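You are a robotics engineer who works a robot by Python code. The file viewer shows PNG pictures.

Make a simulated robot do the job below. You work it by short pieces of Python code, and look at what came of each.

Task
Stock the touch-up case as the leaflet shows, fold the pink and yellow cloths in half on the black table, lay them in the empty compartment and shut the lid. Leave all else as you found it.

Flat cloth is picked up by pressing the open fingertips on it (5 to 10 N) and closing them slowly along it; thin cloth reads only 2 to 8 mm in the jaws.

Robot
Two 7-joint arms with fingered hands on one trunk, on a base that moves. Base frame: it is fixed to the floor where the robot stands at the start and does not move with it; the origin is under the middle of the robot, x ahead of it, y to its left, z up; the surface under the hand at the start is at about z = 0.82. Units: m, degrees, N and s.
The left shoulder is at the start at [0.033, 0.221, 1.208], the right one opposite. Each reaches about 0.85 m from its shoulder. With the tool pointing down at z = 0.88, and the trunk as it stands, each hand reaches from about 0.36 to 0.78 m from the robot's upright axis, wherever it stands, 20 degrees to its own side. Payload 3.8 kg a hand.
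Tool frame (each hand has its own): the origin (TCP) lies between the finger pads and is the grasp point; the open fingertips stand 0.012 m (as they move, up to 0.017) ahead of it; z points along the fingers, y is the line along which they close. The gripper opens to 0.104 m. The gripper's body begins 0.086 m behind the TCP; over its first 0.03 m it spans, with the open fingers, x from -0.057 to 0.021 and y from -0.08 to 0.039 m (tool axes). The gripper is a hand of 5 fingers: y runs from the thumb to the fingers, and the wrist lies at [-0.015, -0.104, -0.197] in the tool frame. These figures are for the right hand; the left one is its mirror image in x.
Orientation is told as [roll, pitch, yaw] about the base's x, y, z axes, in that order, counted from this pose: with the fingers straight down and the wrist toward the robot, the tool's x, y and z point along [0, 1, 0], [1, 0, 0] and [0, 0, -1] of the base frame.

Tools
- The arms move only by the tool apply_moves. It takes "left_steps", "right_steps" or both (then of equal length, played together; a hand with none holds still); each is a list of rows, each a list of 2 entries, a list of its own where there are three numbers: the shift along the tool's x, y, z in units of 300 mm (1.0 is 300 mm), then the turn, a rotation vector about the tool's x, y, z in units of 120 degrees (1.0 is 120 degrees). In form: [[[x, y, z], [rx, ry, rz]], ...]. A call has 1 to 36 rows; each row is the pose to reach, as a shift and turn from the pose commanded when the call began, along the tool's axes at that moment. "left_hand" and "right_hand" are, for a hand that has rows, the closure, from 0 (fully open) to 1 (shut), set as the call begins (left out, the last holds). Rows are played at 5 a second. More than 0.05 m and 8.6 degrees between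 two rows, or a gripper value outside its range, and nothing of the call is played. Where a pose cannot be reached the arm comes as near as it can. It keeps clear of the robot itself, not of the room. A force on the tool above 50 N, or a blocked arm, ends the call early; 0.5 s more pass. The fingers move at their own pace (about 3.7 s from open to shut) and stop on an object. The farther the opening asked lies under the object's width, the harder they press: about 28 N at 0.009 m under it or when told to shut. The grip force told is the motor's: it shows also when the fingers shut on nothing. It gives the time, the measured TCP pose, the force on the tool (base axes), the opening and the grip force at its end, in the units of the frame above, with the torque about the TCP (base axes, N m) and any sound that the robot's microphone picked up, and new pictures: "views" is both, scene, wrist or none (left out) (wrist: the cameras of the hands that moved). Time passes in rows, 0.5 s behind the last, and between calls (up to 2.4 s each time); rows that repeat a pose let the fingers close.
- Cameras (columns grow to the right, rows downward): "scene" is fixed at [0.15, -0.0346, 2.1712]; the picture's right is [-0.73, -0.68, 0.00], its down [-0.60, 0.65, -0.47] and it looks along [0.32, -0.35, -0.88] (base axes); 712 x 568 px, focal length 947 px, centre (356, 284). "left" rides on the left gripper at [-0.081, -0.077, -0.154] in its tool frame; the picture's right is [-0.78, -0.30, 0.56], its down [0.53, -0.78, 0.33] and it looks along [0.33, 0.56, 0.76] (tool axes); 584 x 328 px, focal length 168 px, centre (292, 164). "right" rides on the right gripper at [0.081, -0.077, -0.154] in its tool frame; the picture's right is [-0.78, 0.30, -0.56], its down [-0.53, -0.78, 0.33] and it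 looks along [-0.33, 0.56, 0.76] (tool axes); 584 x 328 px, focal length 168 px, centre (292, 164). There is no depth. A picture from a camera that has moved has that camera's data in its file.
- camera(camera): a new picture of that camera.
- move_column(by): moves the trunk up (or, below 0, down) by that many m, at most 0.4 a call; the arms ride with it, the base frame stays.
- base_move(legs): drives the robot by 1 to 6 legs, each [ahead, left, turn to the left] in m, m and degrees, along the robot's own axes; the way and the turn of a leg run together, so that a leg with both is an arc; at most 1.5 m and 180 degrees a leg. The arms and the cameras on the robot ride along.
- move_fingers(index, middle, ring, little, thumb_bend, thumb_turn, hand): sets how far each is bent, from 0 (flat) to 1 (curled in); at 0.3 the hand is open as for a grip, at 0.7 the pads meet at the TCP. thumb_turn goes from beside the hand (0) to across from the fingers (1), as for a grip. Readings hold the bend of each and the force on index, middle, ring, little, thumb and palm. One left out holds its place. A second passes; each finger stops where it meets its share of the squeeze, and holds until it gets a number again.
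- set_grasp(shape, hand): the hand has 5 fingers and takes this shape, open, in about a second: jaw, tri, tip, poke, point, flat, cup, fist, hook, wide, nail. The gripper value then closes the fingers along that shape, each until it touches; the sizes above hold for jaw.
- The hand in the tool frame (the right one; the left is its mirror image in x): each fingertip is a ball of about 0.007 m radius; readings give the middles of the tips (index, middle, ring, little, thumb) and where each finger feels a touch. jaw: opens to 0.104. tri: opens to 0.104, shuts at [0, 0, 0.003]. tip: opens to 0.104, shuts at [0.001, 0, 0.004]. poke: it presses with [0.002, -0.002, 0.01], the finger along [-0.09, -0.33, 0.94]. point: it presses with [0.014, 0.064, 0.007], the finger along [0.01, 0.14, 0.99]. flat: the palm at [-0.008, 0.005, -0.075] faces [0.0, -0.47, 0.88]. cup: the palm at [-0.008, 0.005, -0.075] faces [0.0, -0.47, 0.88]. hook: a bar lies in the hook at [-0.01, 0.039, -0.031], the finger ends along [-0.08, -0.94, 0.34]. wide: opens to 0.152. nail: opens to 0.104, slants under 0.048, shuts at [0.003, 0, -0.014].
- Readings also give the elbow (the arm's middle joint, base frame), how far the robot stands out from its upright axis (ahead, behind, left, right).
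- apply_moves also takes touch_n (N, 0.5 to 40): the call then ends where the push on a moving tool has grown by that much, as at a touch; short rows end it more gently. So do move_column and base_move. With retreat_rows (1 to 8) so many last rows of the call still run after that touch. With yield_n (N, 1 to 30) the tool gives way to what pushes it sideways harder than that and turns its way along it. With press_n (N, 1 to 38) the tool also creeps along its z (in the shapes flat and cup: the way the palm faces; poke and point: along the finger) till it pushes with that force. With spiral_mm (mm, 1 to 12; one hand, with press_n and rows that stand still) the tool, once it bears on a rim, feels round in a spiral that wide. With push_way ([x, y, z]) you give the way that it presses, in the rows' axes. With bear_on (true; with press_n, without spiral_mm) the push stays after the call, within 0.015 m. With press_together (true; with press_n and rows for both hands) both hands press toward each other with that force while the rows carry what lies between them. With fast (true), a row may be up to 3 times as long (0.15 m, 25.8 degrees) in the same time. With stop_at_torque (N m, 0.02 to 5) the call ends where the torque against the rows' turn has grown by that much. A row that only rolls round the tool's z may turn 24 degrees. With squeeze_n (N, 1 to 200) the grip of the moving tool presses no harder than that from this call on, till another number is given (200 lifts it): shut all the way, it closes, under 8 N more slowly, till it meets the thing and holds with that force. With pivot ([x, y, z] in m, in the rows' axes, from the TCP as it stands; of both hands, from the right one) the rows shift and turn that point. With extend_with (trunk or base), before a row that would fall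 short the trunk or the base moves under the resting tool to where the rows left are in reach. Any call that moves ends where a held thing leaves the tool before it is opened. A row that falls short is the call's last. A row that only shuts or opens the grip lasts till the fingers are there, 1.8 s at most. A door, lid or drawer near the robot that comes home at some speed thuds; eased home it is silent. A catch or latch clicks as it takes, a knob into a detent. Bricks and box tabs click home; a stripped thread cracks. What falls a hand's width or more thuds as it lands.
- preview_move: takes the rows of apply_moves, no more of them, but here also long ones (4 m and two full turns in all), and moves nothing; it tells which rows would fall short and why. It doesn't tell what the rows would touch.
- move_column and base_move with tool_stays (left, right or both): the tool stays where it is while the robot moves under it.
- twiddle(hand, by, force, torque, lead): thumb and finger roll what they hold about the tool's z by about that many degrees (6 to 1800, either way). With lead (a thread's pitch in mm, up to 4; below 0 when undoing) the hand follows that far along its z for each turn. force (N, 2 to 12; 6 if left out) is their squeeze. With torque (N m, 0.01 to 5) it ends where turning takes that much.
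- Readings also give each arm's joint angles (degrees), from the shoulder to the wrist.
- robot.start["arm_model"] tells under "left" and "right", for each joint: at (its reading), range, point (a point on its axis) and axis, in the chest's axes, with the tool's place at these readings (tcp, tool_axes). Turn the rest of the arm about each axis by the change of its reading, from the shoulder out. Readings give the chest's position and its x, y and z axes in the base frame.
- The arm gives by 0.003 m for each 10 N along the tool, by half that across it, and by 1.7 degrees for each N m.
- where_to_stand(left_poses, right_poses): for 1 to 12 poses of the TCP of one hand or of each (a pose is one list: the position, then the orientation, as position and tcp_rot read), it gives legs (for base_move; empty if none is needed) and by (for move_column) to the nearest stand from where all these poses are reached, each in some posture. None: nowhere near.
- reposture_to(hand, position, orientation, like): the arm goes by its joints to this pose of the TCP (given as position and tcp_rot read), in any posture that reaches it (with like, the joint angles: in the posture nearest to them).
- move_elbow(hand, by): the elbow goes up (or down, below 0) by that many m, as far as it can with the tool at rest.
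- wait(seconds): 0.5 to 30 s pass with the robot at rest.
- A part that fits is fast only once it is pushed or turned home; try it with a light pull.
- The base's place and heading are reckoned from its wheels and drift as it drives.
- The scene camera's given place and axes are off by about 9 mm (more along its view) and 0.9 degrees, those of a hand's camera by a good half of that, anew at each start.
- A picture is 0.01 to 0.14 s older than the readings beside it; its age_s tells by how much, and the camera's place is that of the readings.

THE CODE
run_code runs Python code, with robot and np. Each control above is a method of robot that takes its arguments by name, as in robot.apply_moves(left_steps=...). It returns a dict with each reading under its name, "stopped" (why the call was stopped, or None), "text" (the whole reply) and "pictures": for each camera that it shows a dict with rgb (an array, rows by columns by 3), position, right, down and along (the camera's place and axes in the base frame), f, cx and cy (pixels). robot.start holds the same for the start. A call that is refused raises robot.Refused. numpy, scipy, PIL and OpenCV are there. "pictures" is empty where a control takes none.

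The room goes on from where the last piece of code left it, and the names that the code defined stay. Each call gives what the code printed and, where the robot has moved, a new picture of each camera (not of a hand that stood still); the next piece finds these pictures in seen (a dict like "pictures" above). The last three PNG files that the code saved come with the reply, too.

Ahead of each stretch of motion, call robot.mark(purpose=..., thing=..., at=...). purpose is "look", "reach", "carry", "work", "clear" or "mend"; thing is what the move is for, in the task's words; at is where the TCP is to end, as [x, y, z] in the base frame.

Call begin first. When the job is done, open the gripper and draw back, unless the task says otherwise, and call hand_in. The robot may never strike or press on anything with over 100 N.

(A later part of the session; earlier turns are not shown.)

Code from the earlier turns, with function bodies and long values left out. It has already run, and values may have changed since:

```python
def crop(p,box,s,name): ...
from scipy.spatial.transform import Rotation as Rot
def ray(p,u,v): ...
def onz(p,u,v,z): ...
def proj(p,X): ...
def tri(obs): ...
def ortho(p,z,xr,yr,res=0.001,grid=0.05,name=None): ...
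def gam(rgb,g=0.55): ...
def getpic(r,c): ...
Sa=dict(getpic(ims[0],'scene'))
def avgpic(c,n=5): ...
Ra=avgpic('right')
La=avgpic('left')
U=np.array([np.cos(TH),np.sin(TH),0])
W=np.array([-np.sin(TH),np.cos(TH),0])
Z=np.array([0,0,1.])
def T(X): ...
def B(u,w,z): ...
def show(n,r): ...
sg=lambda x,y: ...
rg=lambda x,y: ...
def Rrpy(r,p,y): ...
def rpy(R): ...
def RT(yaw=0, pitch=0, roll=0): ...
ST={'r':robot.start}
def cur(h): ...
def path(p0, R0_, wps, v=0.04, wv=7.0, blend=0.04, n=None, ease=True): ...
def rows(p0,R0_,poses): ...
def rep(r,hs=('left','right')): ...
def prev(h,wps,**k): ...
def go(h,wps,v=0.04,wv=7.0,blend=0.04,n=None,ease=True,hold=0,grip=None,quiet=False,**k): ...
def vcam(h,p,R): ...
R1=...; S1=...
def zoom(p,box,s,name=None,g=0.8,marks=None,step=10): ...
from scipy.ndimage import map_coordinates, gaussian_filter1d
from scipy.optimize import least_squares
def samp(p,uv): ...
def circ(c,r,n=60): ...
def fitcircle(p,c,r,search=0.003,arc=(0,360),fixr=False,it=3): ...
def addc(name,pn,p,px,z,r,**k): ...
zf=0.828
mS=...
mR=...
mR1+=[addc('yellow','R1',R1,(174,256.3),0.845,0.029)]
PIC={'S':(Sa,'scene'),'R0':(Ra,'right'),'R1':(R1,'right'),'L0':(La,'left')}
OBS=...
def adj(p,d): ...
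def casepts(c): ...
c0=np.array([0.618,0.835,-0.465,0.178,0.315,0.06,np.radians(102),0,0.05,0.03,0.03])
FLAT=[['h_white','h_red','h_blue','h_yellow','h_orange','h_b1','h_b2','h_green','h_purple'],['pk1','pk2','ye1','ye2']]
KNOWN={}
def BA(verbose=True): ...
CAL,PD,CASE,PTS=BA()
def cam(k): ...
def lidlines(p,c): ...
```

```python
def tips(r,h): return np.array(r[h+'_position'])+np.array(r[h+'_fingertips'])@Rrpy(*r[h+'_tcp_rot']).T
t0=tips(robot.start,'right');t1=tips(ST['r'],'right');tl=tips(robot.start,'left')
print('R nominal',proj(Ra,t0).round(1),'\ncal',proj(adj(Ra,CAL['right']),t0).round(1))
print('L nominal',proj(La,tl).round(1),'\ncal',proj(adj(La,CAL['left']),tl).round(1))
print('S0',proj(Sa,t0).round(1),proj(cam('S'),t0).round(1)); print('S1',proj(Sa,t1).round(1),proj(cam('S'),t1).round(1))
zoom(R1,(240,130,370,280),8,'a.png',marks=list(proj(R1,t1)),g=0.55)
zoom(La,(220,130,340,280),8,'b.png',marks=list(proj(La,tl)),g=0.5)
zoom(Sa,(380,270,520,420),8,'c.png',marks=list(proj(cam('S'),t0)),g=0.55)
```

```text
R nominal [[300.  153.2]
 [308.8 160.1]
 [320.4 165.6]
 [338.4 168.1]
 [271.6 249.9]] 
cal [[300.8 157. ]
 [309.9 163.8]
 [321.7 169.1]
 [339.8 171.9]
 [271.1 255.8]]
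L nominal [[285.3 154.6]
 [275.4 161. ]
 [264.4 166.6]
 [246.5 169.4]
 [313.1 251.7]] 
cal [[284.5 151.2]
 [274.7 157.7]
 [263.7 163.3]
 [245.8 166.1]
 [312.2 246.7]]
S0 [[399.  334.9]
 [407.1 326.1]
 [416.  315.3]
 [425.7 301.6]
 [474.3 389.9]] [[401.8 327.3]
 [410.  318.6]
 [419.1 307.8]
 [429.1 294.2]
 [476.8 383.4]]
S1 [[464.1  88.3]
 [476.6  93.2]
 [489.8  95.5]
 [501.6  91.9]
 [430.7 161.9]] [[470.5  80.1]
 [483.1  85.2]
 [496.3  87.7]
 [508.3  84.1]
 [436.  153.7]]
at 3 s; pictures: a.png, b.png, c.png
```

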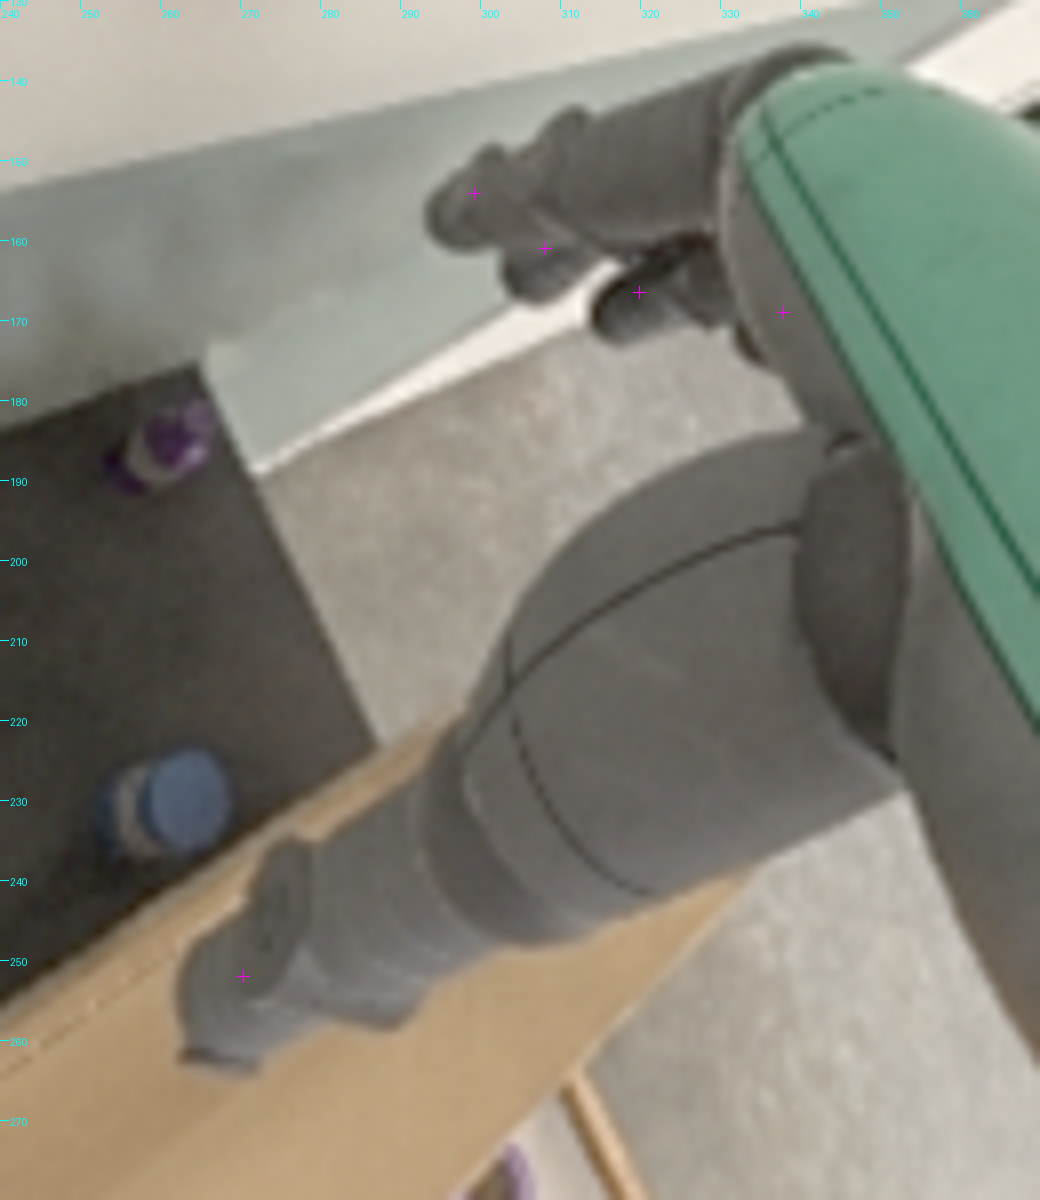

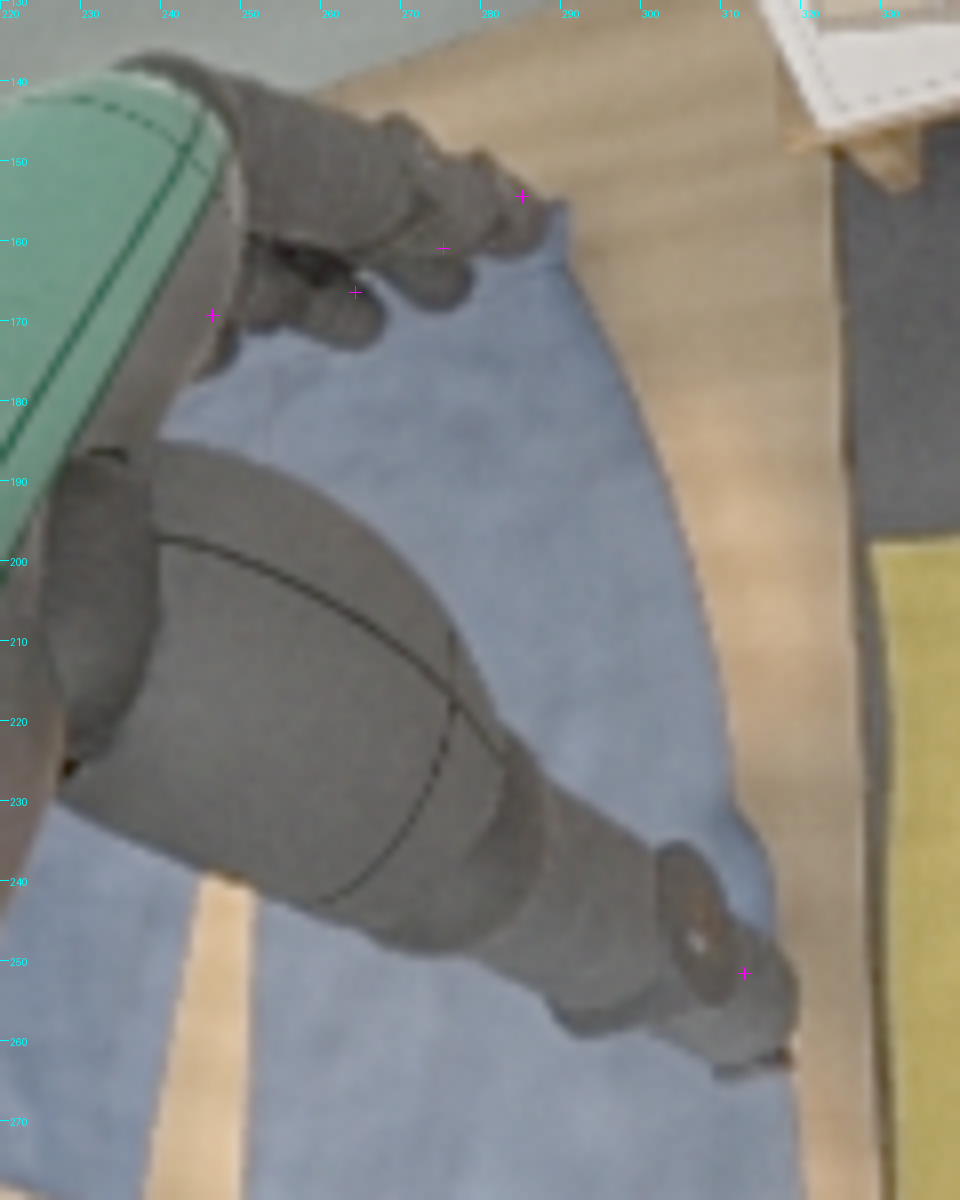

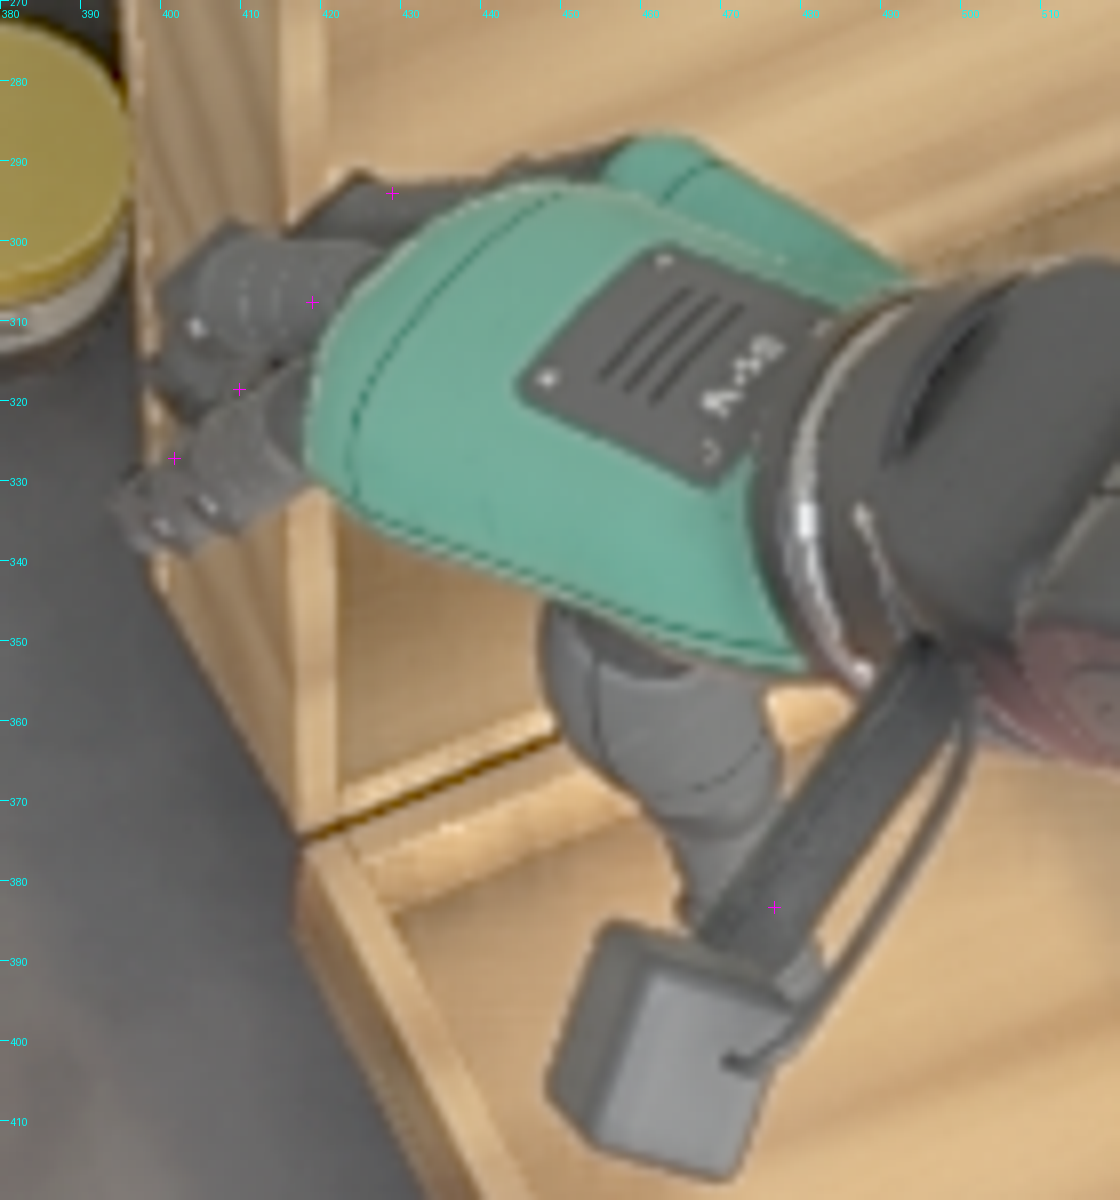

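```python
OBS=[o for o in OBS if not(o[0]=='tbl' and o[1]=='R1') and o[0]!='lf_tr']+[('bl','R1',np.array([184.9,294.9]))]
_cp=casepts
def casepts(c):
    q=_cp(c); q['bl']=q['hl']+q['tbl']-q['tfl']; return q
TIPH=[('R1',t1[0],(298,156.5)),('R1',t1[1],(307.3,163.5)),('R1',t1[2],(318.3,168.8)),('R1',t1[4],(269,255)),
      ('L0',tl[0],(283.5,157.3)),('L0',tl[1],(274.5,164.3)),('L0',tl[2],(263.3,169.3)),('L0',tl[4],(312.5,255.7))]
TIPS=[('R0',t0[0],(399.5,333.5)),('R1',t1[4],(431.5,161.5))]
ZK={}
def MM(p): return np.stack([p['right'],p['down'],p['along']],1)
def BA(verbose=True):
    cn=set(casepts(c0)); names=sorted({o[0] for o in OBS}-cn); pn=[k for k in PIC if k!='S']
    X0=[]
    for n in names:
        ob=[(PIC[o[1]][0],*o[2]) for o in OBS if o[0]==n]
        X0.append(tri(ob)[0] if len(ob)>1 else onz(*ob[0],0.828))
    x0=np.concatenate([np.zeros(18+6*len(pn)),c0,np.ravel(X0)])
    def unpack(x):
        cal=dict(scene=x[:6],right=x[6:12],left=x[12:18]); pd={k:x[18+6*i:24+6*i] for i,k in enumerate(pn)}; pd['S']=np.zeros(6)
        k=18+6*len(pn); c=x[k:k+11]; pts=dict(zip(names,x[k+11:].reshape(-1,3))); pts.update(casepts(c))
        return cal,pd,c,pts
    def res(x,show=False):
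        cal,pd,c,pts=unpack(x); cams={k:adj(PIC[k][0],cal[PIC[k][1]]+pd[k]) for k in PIC}; c1={k:adj(PIC[k][0],cal[PIC[k][1]]) for k in PIC}; r=[]
        for n,k,uv in OBS:
            e=proj(cams[k],pts[n])-uv; r.append(e/(0.25 if n.startswith('h_') else 0.6))
            if show and np.abs(e).max()>0.9: print('  res',n,k,e.round(1))
        for k,X,uv in TIPH:
            e=proj(c1[k],X)-uv; r.append(e/1.2)
            if show: print('  tip',k,e.round(1))
        for k,X,uv in TIPS:
            Y=cams[k]['position']+MM(cams[k])@np.linalg.solve(MM(c1[k]),X-c1[k]['position']); e=proj(cams['S'],Y)-uv; r.append(e/1.2)
            if show: print('  stip',k,e.round(1))
        r.append(cal['scene']/np.array([.005,.005,.009,.009,.009,.009]))
        for h in('right','left'): r.append(cal[h]/np.array([.003,.003,.005,.006,.006,.006]))
        for k in pn: r.append(pd[k]/np.array([.0025]*3+[.005]*3))
        for g in FLAT:
            z=np.array([pts[n][2] for n in g]); r.append((z-z.mean())/0.0005)
        r.append([(pts[n][2]-c[1])/0.002 for n in('hb1','hb2')]); r.append([(pts[n][2]-z)/0.001 for n,z in ZK.items()])
        return np.concatenate(r)
    s=least_squares(res,x0,x_scale=0.01); res(s.x,verbose); return unpack(s.x)
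def runBA(v=True):
    global CAL,PD,CASE,PTS
    CAL,PD,CASE,PTS=BA(v)
    for k in CAL: print(k,(CAL[k][:3]*1000).round(1),np.degrees(CAL[k][3:]).round(2))
    for k in PD: print(k,(PD[k][:3]*1000).round(1),np.degrees(PD[k][3:]).round(2))
    print(CASE.round(4),np.degrees(CASE[6:8]))
    for k in PTS: print(k,T(PTS[k]))
runBA()
c=cam('R1');zt=PTS['pk1'][2]-0.002
for n,(x,y,h) in dict(green=(656,676,0.045),blue=(789,690,0.043),purple=(792,548,0.075),dauber=(481,677,0.06),corner=(796,524,0),edge2=(862,668,0),back2=(357,680,0)).items():
    print(n,T(onz(c,x/3,y/3,zt+h)))
```

```text
res hl R0 [-0.3  1. ]
  tip R1 [-0.   0.7]
  tip R1 [-0.5  0.3]
  tip R1 [0.1 0.3]
  tip R1 [ 1. -1.]
  tip L0 [0.6 0.1]
  tip L0 [-0.2 -0.5]
  tip L0 [-0.1  0. ]
  tip L0 [-0.4 -0.3]
  stip R0 [ 0.7 -0.3]
  stip R1 [-1.2 -1.1]
scene [-1.9 -0.7  5.6] [-0.13  0.06 -0.36]
right [ 1.8 -3.8 -4.1] [ 0.   -0.09  0.45]
left [ 0.8 -3.2 -0. ] [0.12 0.19 0.24]
R0 [0.6 0.3 0. ] [-0.09  0.1   0.12]
R1 [-1.3  0.  -1.5] [ 0.06 -0.23  0.16]
L0 [ 1.5  0.8 -1.1] [-0.07  0.15  0.12]
S [0. 0. 0.] [0. 0. 0.]
[ 6.1340e-01  8.4830e-01 -4.6060e-01  1.7720e-01  3.1390e-01  6.3100e-02
  1.7509e+00 -1.5000e-03  5.0600e-02  2.9800e-02  3.0300e-02] [ 1.00317693e+02 -8.66640441e-02]
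h_b1 [ 0.5727 -0.503   0.8337]
h_b2 [ 0.52   -0.5029  0.8337]
h_blue [ 0.3403 -0.5033  0.8337]
h_green [ 0.4289 -0.5798  0.8336]
h_orange [ 0.5638 -0.5798  0.8337]
h_purple [ 0.4955 -0.5808  0.8337]
h_red [ 0.4013 -0.5032  0.8337]
h_white [ 0.4622 -0.5029  0.8337]
h_yellow [ 0.3505 -0.5805  0.8337]
hb1 [ 0.6133 -0.3383  0.8483]
hb2 [ 0.6128 -0.5836  0.849 ]
lf_bl [0.6831 0.2274 0.9181]
lf_br [ 0.6838 -0.1985  0.9146]
orange [ 0.6227 -0.1881  0.8936]
pk1 [ 0.5549 -0.0133  0.8165]
pk2 [ 0.5495 -0.2662  0.8164]
red [0.6374 0.1144 0.8618]
sh_br [ 0.6876 -0.2185  0.9104]
white [ 0.6131 -0.0307  0.8605]
ye1 [0.5482 0.0054 0.8163]
ye2 [0.5532 0.2579 0.8165]
yellow [ 0.7653 -0.2877  0.8591]
hl [ 0.6137 -0.2834  0.8483]
hr [ 0.6132 -0.6378  0.8483]
tfl [ 0.6699 -0.2835  1.1572]
tfr [ 0.6694 -0.6379  1.1572]
tbl [ 0.732  -0.2836  1.1459]
tbr [ 0.7315 -0.638   1.1459]
fl [ 0.6995 -0.4101  1.1518]
fr [ 0.6994 -0.5114  1.1518]
barm [ 0.7048 -0.4607  1.1811]
cfl [ 0.3077 -0.2909  0.8483]
bl [ 0.6758 -0.2835  0.837 ]
green [ 0.7836 -0.3986  0.8595]
blue [ 0.7082 -0.5133  0.8575]
purple [ 0.8446 -0.5713  0.8895]
dauber [ 0.8412 -0.2819  0.8745]
corner [ 0.8837 -0.6414  0.8145]
edge2 [ 0.6771 -0.6377  0.8145]
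back2 [ 0.8824 -0.2162  0.8145]
at 3 s; pictures: none, as the robot has not moved
```

```python
HU,HZ,HW=0.6134,0.8483,-0.4607; RB=np.hypot(0.3437,0.0303); A0=np.degrees(np.arctan2(0.0303,0.3437)); PHI0=100.3
def bar(phi,w=None): a=np.radians(phi+A0); return B(HU-RB*np.cos(a),HW if w is None else w,HZ+RB*np.sin(a))
def lidpose(phi,pend=45,p0=0,deep=0.004,dw=0.008):
    R=RT(0,p0+(pend-p0)*(PHI0-phi)/PHI0); return (bar(phi)+dw*W+R[:,2]*deep,R)
pg,Rg=lidpose(PHI0)
print(T(pg))
prev('right',[(pg+Z*0.055,Rg),(pg,Rg)]+[lidpose(f) for f in np.linspace(PHI0,0,11)[1:]],v=0.045,wv=8)
def pose6(p,R): return [*np.round(p,4).tolist(),*np.round(rpy(R),1).tolist()]
cands={'purple':(B(0.845,-0.571,0.865),RT(-70,0,42)),'dauber':(B(0.841,-0.282,0.865),RT(-45,0,42)),'yellow':(B(0.765,-0.288,0.85),RT(-30,0,30)),'green':(B(0.784,-0.399,0.85),RT(-45,0,30)),'blue':(B(0.708,-0.513,0.85),RT(-60,0,20))}
for k,v in cands.items(): print(k,robot.where_to_stand(right_poses=[pose6(*v)])['text'])
print('all',robot.where_to_stand(right_poses=[pose6(*v) for v in cands.values()]+[pose6(*lidpose(0)),pose6(*lidpose(100))])['text'])
for d in (0.75,0.8,0.85,0.9,0.95,1.0):
    print(d,robot.where_to_stand(right_poses=[pose6(np.array([d,-0.22,0.865]),Rrpy(45,0,-60))])['text'])
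```

```text
[ 0.7047 -0.4527  1.177 ]
23 rows: every row is in reach
right fingertips at the last pose, as now bent (base frame): [[0.116, -0.536, 0.915], [0.111, -0.552, 0.915], [0.102, -0.567, 0.918], [0.082, -0.575, 0.93], [0.037, -0.509, 0.833]]
purple legs: [[0.075, -0.15, 0.0]]
by: -0.1
dauber legs: []
by: -0.2
yellow legs: []
by: -0.2
green legs: [[0.0, -0.075, 0.0]]
by: -0.1
blue legs: [[0.0, -0.075, 0.0]]
by: -0.1
all legs: [[0.075, -0.15, 0.0], [0.0, 0.0, -15.0]]
by: -0.1
0.75 legs: []
by: -0.2
0.8 legs: [[0.075, -0.075, 0.0]]
by: -0.1
0.85 legs: [[0.075, -0.075, 0.0], [0.0, 0.0, 15.0]]
by: -0.1
0.9 legs: [[0.075, -0.075, 0.0], [0.0, 0.0, 30.0]]
by: -0.1
0.95 legs: [[0.075, -0.075, 0.0], [0.0, 0.0, 60.0]]
by: -0.1
1.0 legs: [[0.075, -0.075, 0.0], [0.0, 0.0, 60.0]]
by: -0.2
at 3 s; pictures: scene
```

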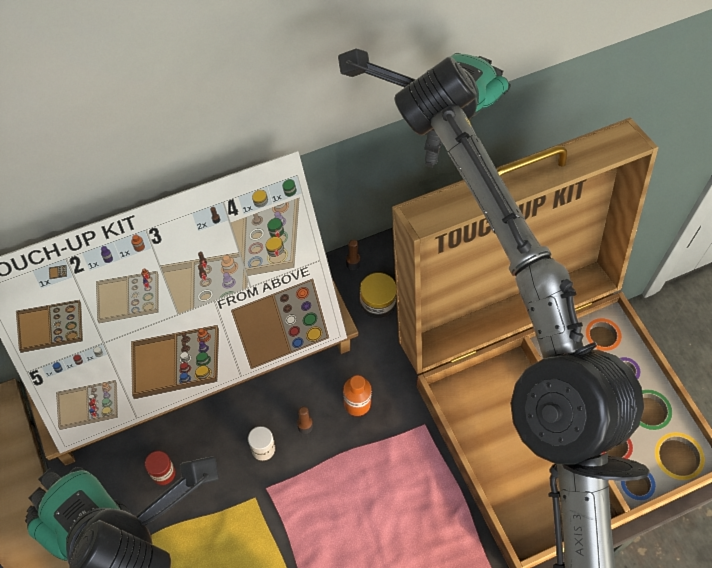

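```python
robot.mark(purpose='reach',thing='the lid handle, to lower the lid and get at the items behind it',at=pg.tolist())
r=go('right',[(pg+Z*0.052+U*0.002,Rg),(pg,Rg)],v=0.025,wv=6,blend=0.02,grip=0.55)
def hc(h,n=3): return adj(avgpic(h,n),CAL[h])
def sc(n=3): return adj(avgpic('scene',n),CAL['scene'])
p=hc('right'); s=sc()
zoom(p,(200,120,440,328),6,'a.png',marks=lidlines(p,CASE)+list(proj(p,tips(r,'right'))),g=0.7)
zoom(s,(440,90,640,260),6,'b.png',marks=lidlines(s,CASE)+list(proj(s,tips(r,'right'))),g=0.7)
print(r['right_fingertips'])
```

```text
t 6.4 stopped: None
right T [ 0.7054 -0.4529  1.1771] rpy [0.0, -0.2, -22.8] F [0.0, -0.2, 0.3] w 0.0471 g 0.1 elbow [ 0.2845 -0.4137  1.2971] q [-18.3, 109.3, 26.7, 52.8, 106.0, -65.5, -5.1] ff [0.0, 0.0, 0.0, 0.0, 0.0, 0.0]
    right joints allow a turn about the tool's z of: [90.0, -20.0]
    robot x, y, heading: [0.0027, 0.0004, -0.1]
    chest position: [-0.0061, -0.0, 1.2103]
[[0.0058, 0.0302, 0.0041], [-0.0105, 0.0305, 0.0026], [-0.0271, 0.0311, 0.0], [-0.042, 0.0327, -0.0125], [-0.0006, -0.0314, 0.0027]]
at 6 s; pictures: scene, right, a.png, b.png
```

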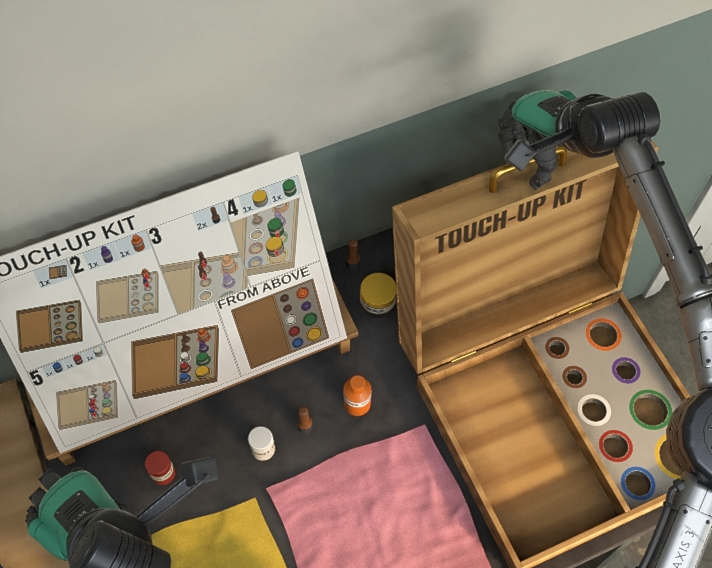

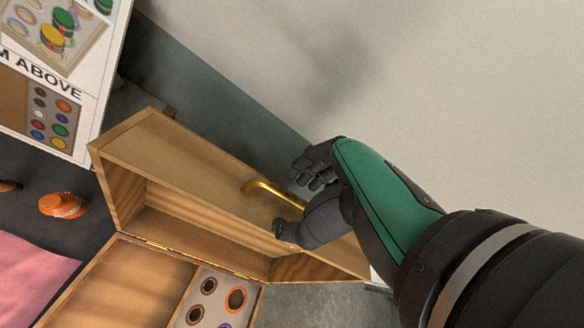

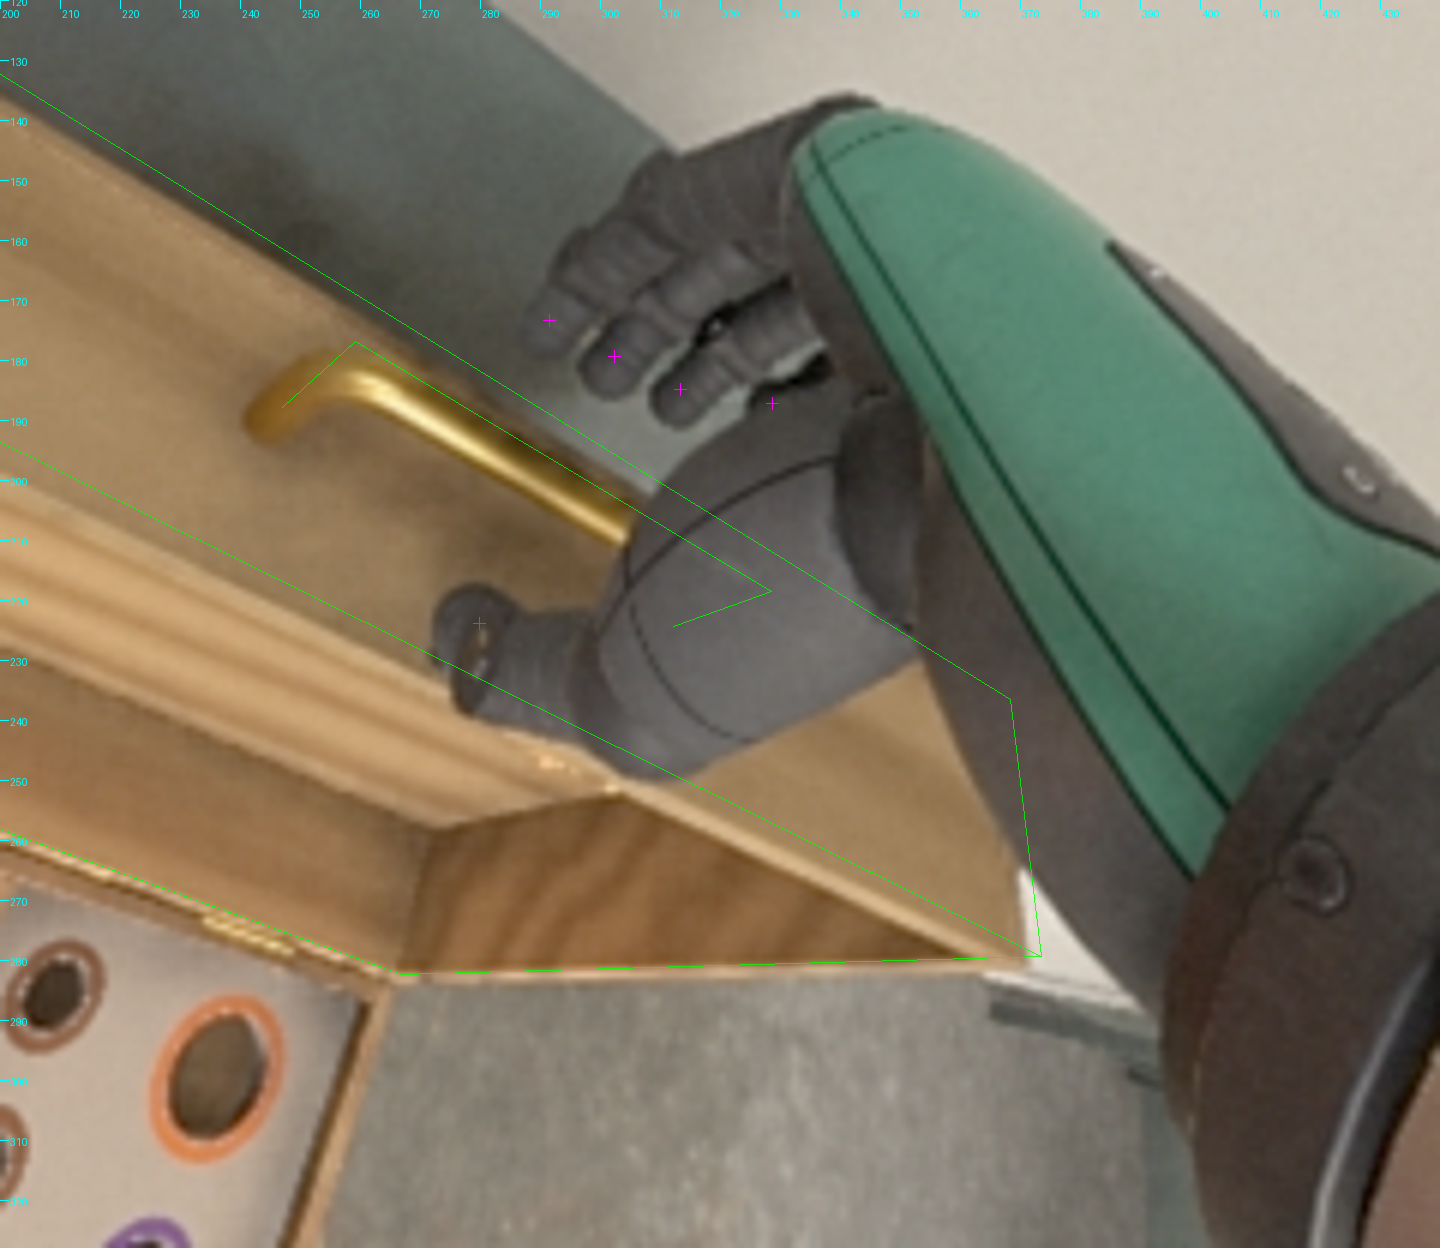

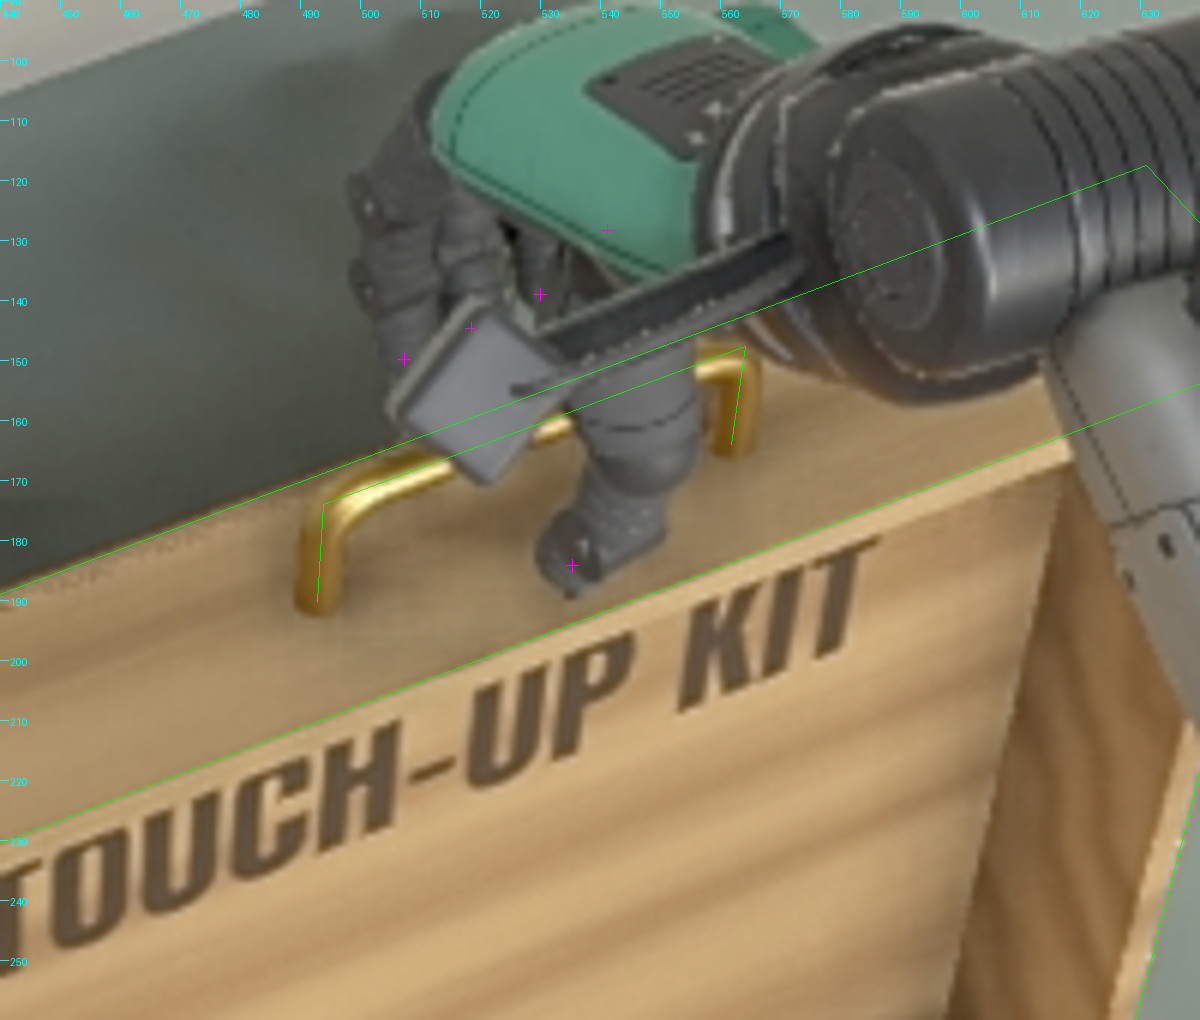

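```python
R2=avgpic('right');S2=avgpic('scene');t2=tips(ST['r'],'right')
PIC['R2']=(R2,'right')
zf=0.8337
def addh(n,pn,raw,calc,r,**k):
    c,r2,e=fitcircle(calc,PTS[n] if n in PTS else k.pop('c'),r,**k); uv=proj(calc,c)
    OBS[:]=[o for o in OBS if not(o[0]==n and o[1]==pn)]+[(n,pn,uv)]; print(n,pn,T(c),round(r2,4),round(e,5))
RO=dict(h_b1=.0183,h_b2=.0183,h_white=.0248,h_red=.0246,h_blue=.0246,h_orange=.0277,h_purple=.021,h_green=.032,h_yellow=.0357)
s=adj(S2,CAL['scene'])
for n in RO:
    if n!='h_yellow': addh(n,'S',S2,s,RO[n])
p=adj(R2,CAL['right'])
for n in ('h_b1','h_b2','h_orange'): addh(n,'R2',R2,p,RO[n],search=0.004)
for n in RO:
    if n!='h_yellow': print(n,'inner',round(fitcircle(s,PTS[n],RO[n]-0.006,search=0.002)[1],4))
zoom(R2,(30,90,290,328),6,'a.png',g=0.8)
zoom(S2,(510,300,712,530),6,'b.png',g=0.8)
```

```text
h_b1 S [ 0.573  -0.5026  0.8337] 0.0185 0.00019
h_b2 S [ 0.5201 -0.5028  0.8337] 0.0184 0.0002
h_white S [ 0.4622 -0.503   0.8337] 0.0249 0.00019
h_red S [ 0.4013 -0.5032  0.8337] 0.0245 0.00013
h_blue S [ 0.3403 -0.5034  0.8337] 0.0246 0.00015
h_orange S [ 0.5639 -0.5798  0.8337] 0.0275 0.00012
h_purple S [ 0.498  -0.58    0.8337] 0.0215 0.00018
h_green S [ 0.4288 -0.5802  0.8336] 0.0316 0.00024
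h_b1 R2 [ 0.5692 -0.5025  0.8337] 0.0183 0.00023
h_b2 R2 [ 0.5166 -0.5026  0.8337] 0.0184 0.00018
h_orange R2 [ 0.5602 -0.5796  0.8337] 0.0275 0.00021
h_b1 inner 0.0122
h_b2 inner 0.0115
h_white inner 0.0182
h_red inner 0.0175
h_blue inner 0.0177
h_orange inner 0.021
h_purple inner 0.0145
h_green inner 0.0247
at 6 s; pictures: a.png, b.png
```

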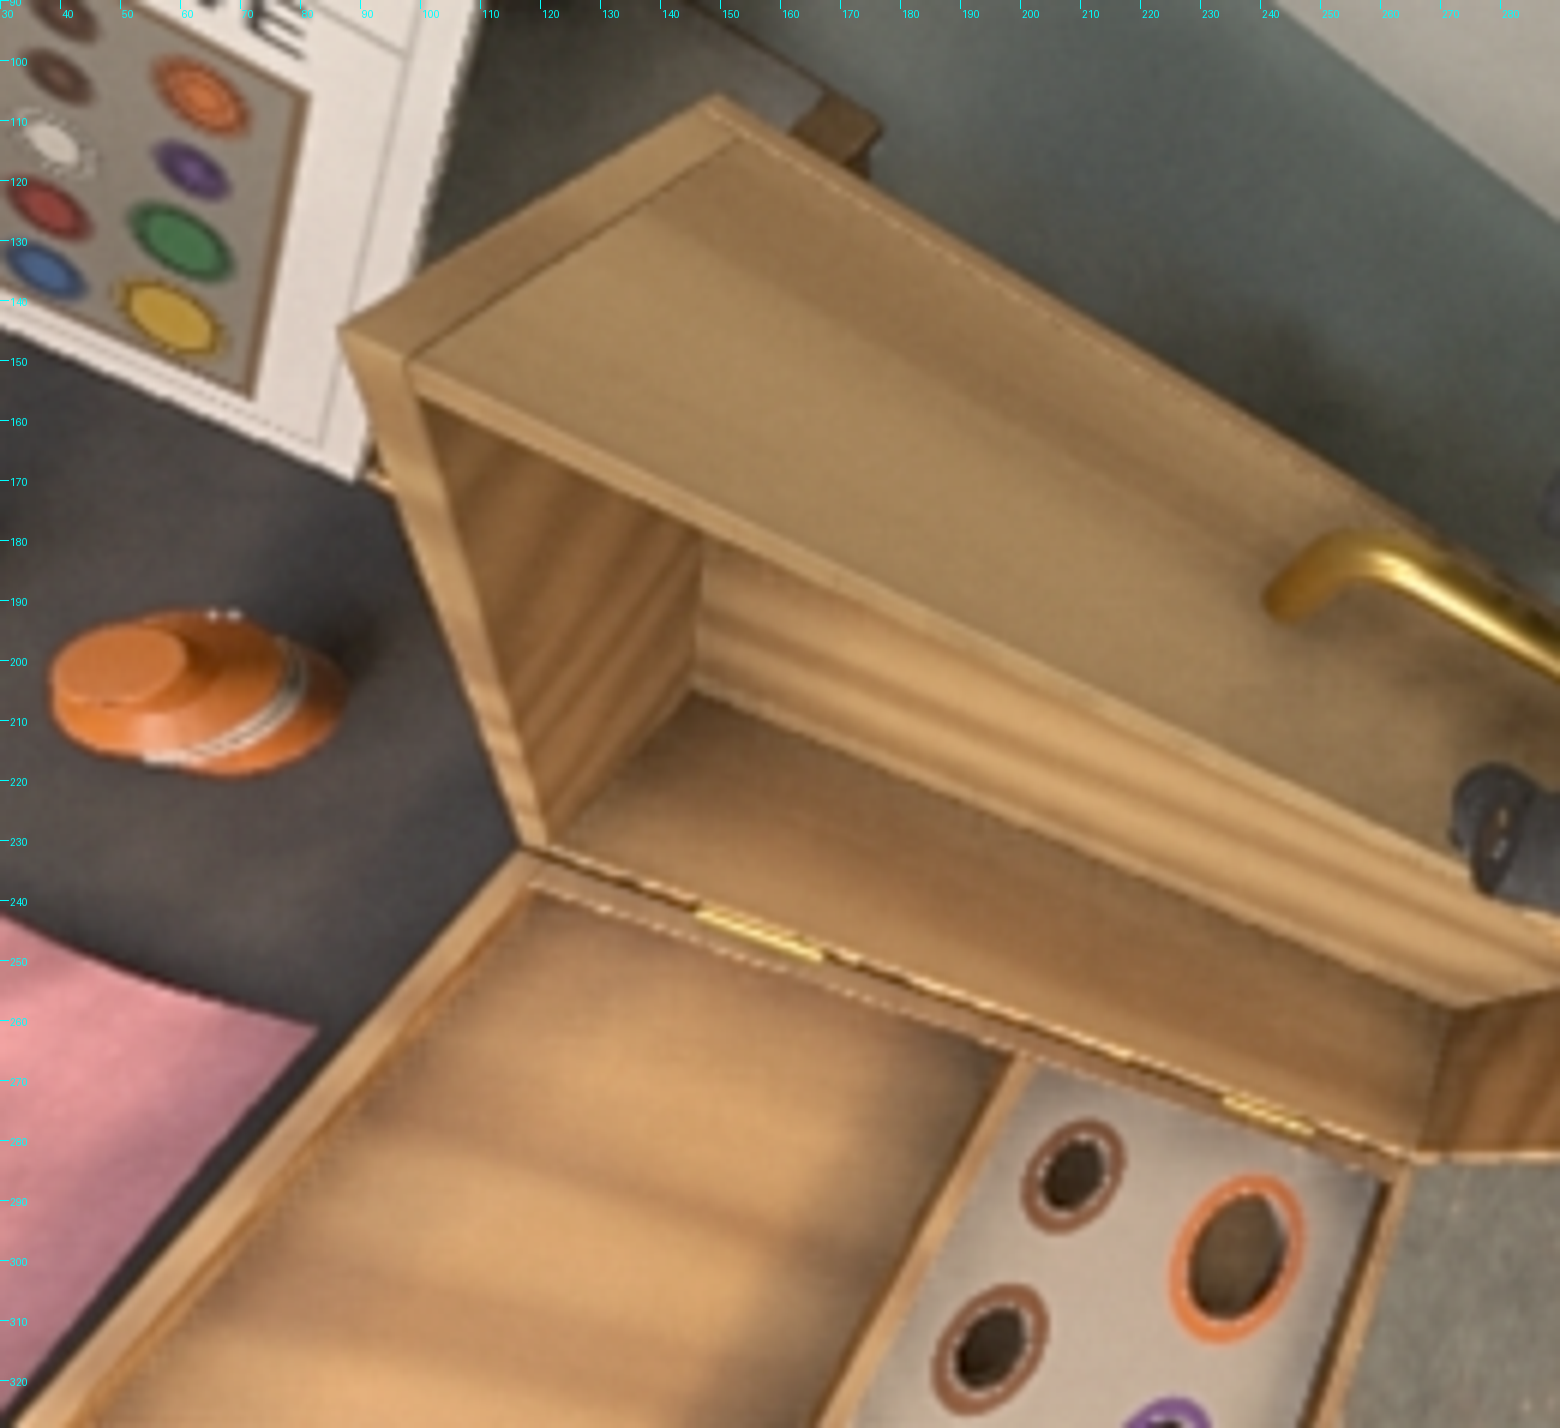

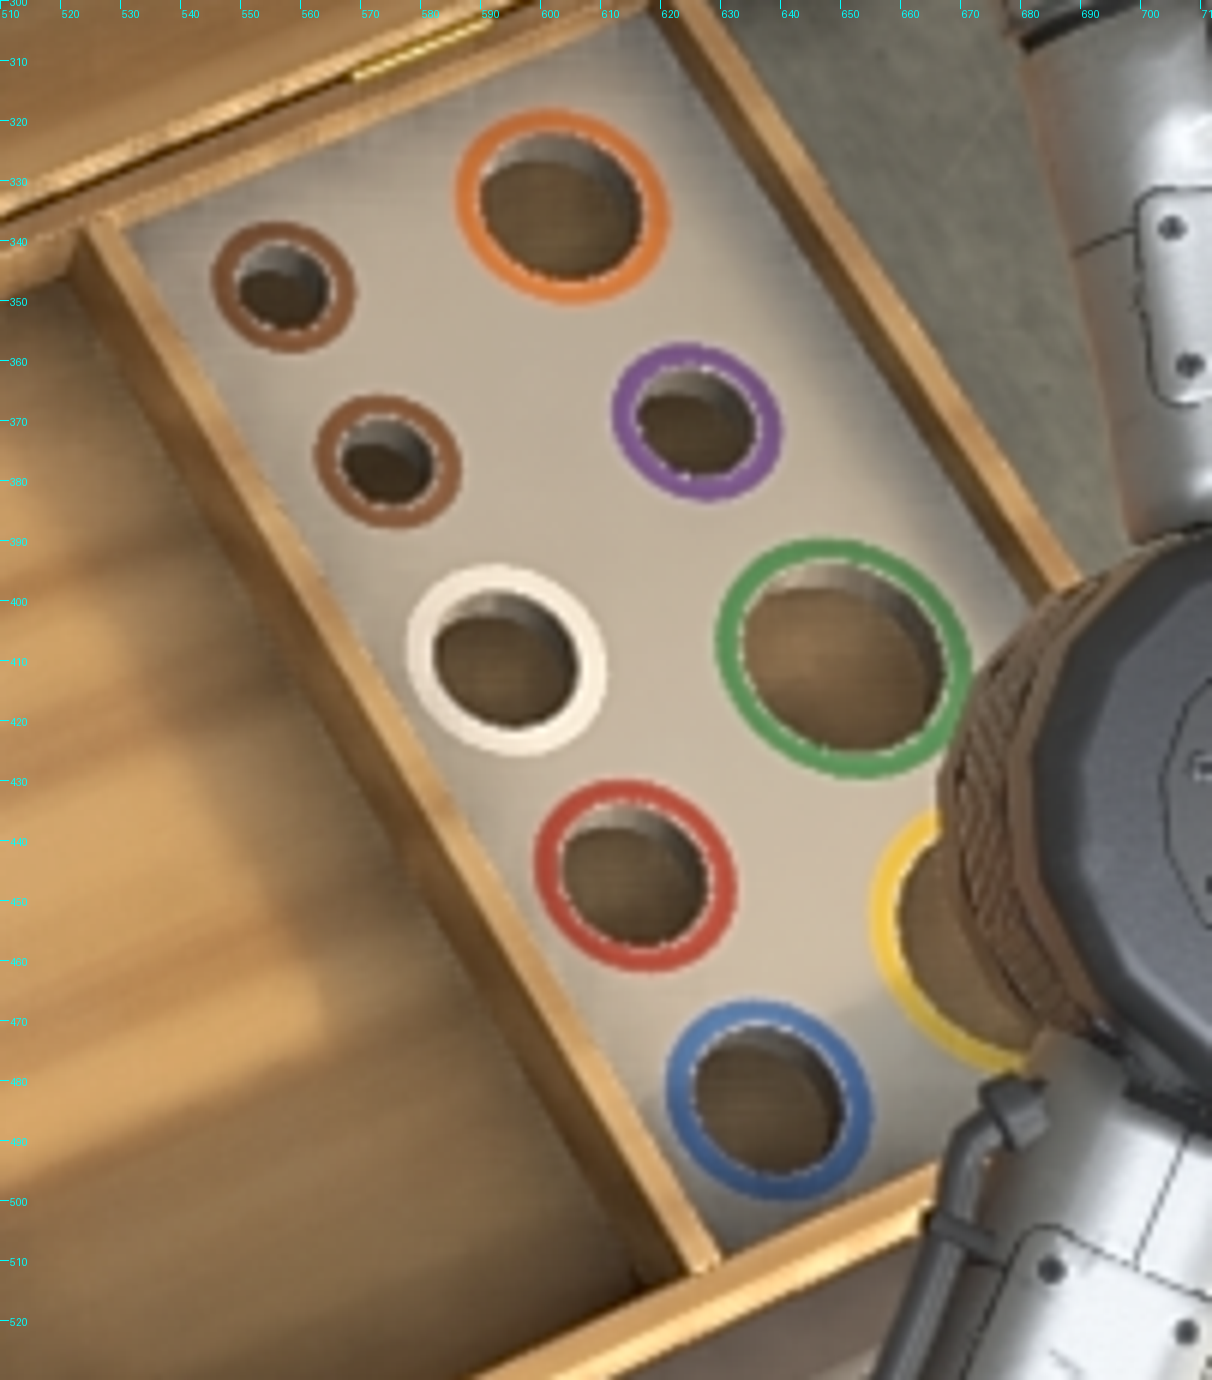

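```python
OBS[:]=[o for o in OBS if not(o[0]=='h_purple' and o[1]=='R1')]
OBS+=[(n,'R2',np.array(v,float)) for n,v in dict(tfl=(86.2,144.5),tbl=(149.5,105.3),tfr=(371.3,280.6),hl=(116.8,231.3),hr=(265.6,283.3),fl=(244.8,189.3),hb1=(146,241.5),hb2=(248.8,278.3),pk2=(83.3,260.8),orange=(50,200.5),lf_br=(89.3,170.3)).items()]
OBS+=[('h_purple','R1',np.array([301.9,279.6]))]
TIPS.append(('R2',t2[4],(535,183.5)))
runBA()
def true_tool(k,p,R):
    c1=adj(PIC[k][0],CAL[PIC[k][1]]);c2=cam(k);M=MM(c2)@np.linalg.inv(MM(c1)); return c2['position']+M@(p-c1['position']),M@R
p,R=true_tool('R2',*cur('right')); print('true tcp',T(p),'told',T(cur('right')[0]),'bar in tool',R.T@(PTS['barm']-p))
zoom(R2,(200,120,440,328),6,'a.png',marks=lidlines(cam('R2'),CASE),g=0.7)
```

```text
res hl R0 [-0.5  0.9]
  tip R1 [-0.3  0.9]
  tip R1 [-0.8  0.6]
  tip R1 [-0.3  0.5]
  tip R1 [ 0.6 -0.9]
  tip L0 [0.6 0. ]
  tip L0 [-0.3 -0.6]
  tip L0 [-0.1  0. ]
  tip L0 [-0.5 -0.4]
  stip R0 [ 0.6 -0.1]
  stip R1 [-1.1 -1.3]
  stip R2 [ 0.2 -1.4]
scene [-3.5 -0.9  8.2] [-0.18  0.16 -0.46]
right [ 2.1 -4.4 -4.5] [-0.07 -0.04  0.4 ]
left [ 0.8 -3.2  0. ] [0.08 0.22 0.25]
R0 [-0.   0.7  0.2] [-0.16  0.09  0.05]
R1 [-1.2  0.7 -1.8] [ 0.06 -0.21  0.07]
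L0 [ 2.1  1.2 -1.1] [-0.11  0.21  0.12]
R2 [ 1.3 -1.2 -0.3] [0.04 0.08 0.15]
S [0. 0. 0.] [0. 0. 0.]
[ 6.1170e-01  8.5050e-01 -4.6010e-01  1.7670e-01  3.1230e-01  6.3600e-02
  1.7526e+00  6.0000e-04  5.0700e-02  2.9600e-02  3.1100e-02] [1.00414960e+02 3.60781924e-02]
h_b1 [ 0.5712 -0.5021  0.8368]
h_b2 [ 0.5187 -0.5023  0.8367]
h_blue [ 0.3395 -0.5029  0.8368]
h_green [ 0.4279 -0.5794  0.8367]
h_orange [ 0.5622 -0.5789  0.8368]
h_purple [ 0.4965 -0.579   0.8369]
h_red [ 0.4003 -0.5027  0.8368]
h_white [ 0.4611 -0.5025  0.8367]
h_yellow [ 0.3498 -0.5799  0.8368]
hb1 [ 0.6113 -0.3378  0.8512]
hb2 [ 0.6109 -0.5829  0.8517]
lf_bl [0.6808 0.2256 0.9193]
lf_br [ 0.6826 -0.1991  0.9146]
orange [ 0.6217 -0.1886  0.894 ]
pk1 [ 0.5541 -0.0144  0.8148]
pk2 [ 0.5495 -0.2673  0.8147]
red [0.6362 0.1131 0.8609]
sh_br [ 0.6859 -0.2187  0.9115]
white [ 0.6121 -0.0318  0.8599]
ye1 [0.5474 0.0042 0.8147]
ye2 [0.5524 0.257  0.8148]
yellow [ 0.7635 -0.2879  0.86  ]
hl [ 0.6116 -0.2834  0.8505]
hr [ 0.6118 -0.6368  0.8505]
tfl [ 0.668  -0.2834  1.1576]
tfr [ 0.6683 -0.6367  1.1576]
tbl [ 0.7306 -0.2833  1.1462]
tbr [ 0.7308 -0.6367  1.1462]
fl [ 0.6987 -0.4093  1.152 ]
fr [ 0.6987 -0.5107  1.152 ]
barm [ 0.7041 -0.46    1.1812]
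cfl [ 0.3073 -0.2916  0.8505]
bl [ 0.6741 -0.2834  0.839 ]
true tcp [ 0.7068 -0.4531  1.1785] told [ 0.7054 -0.4529  1.1771] bar in tool [-0.00689258 -0.00272177 -0.00263083]
at 6 s; pictures: a.png
```

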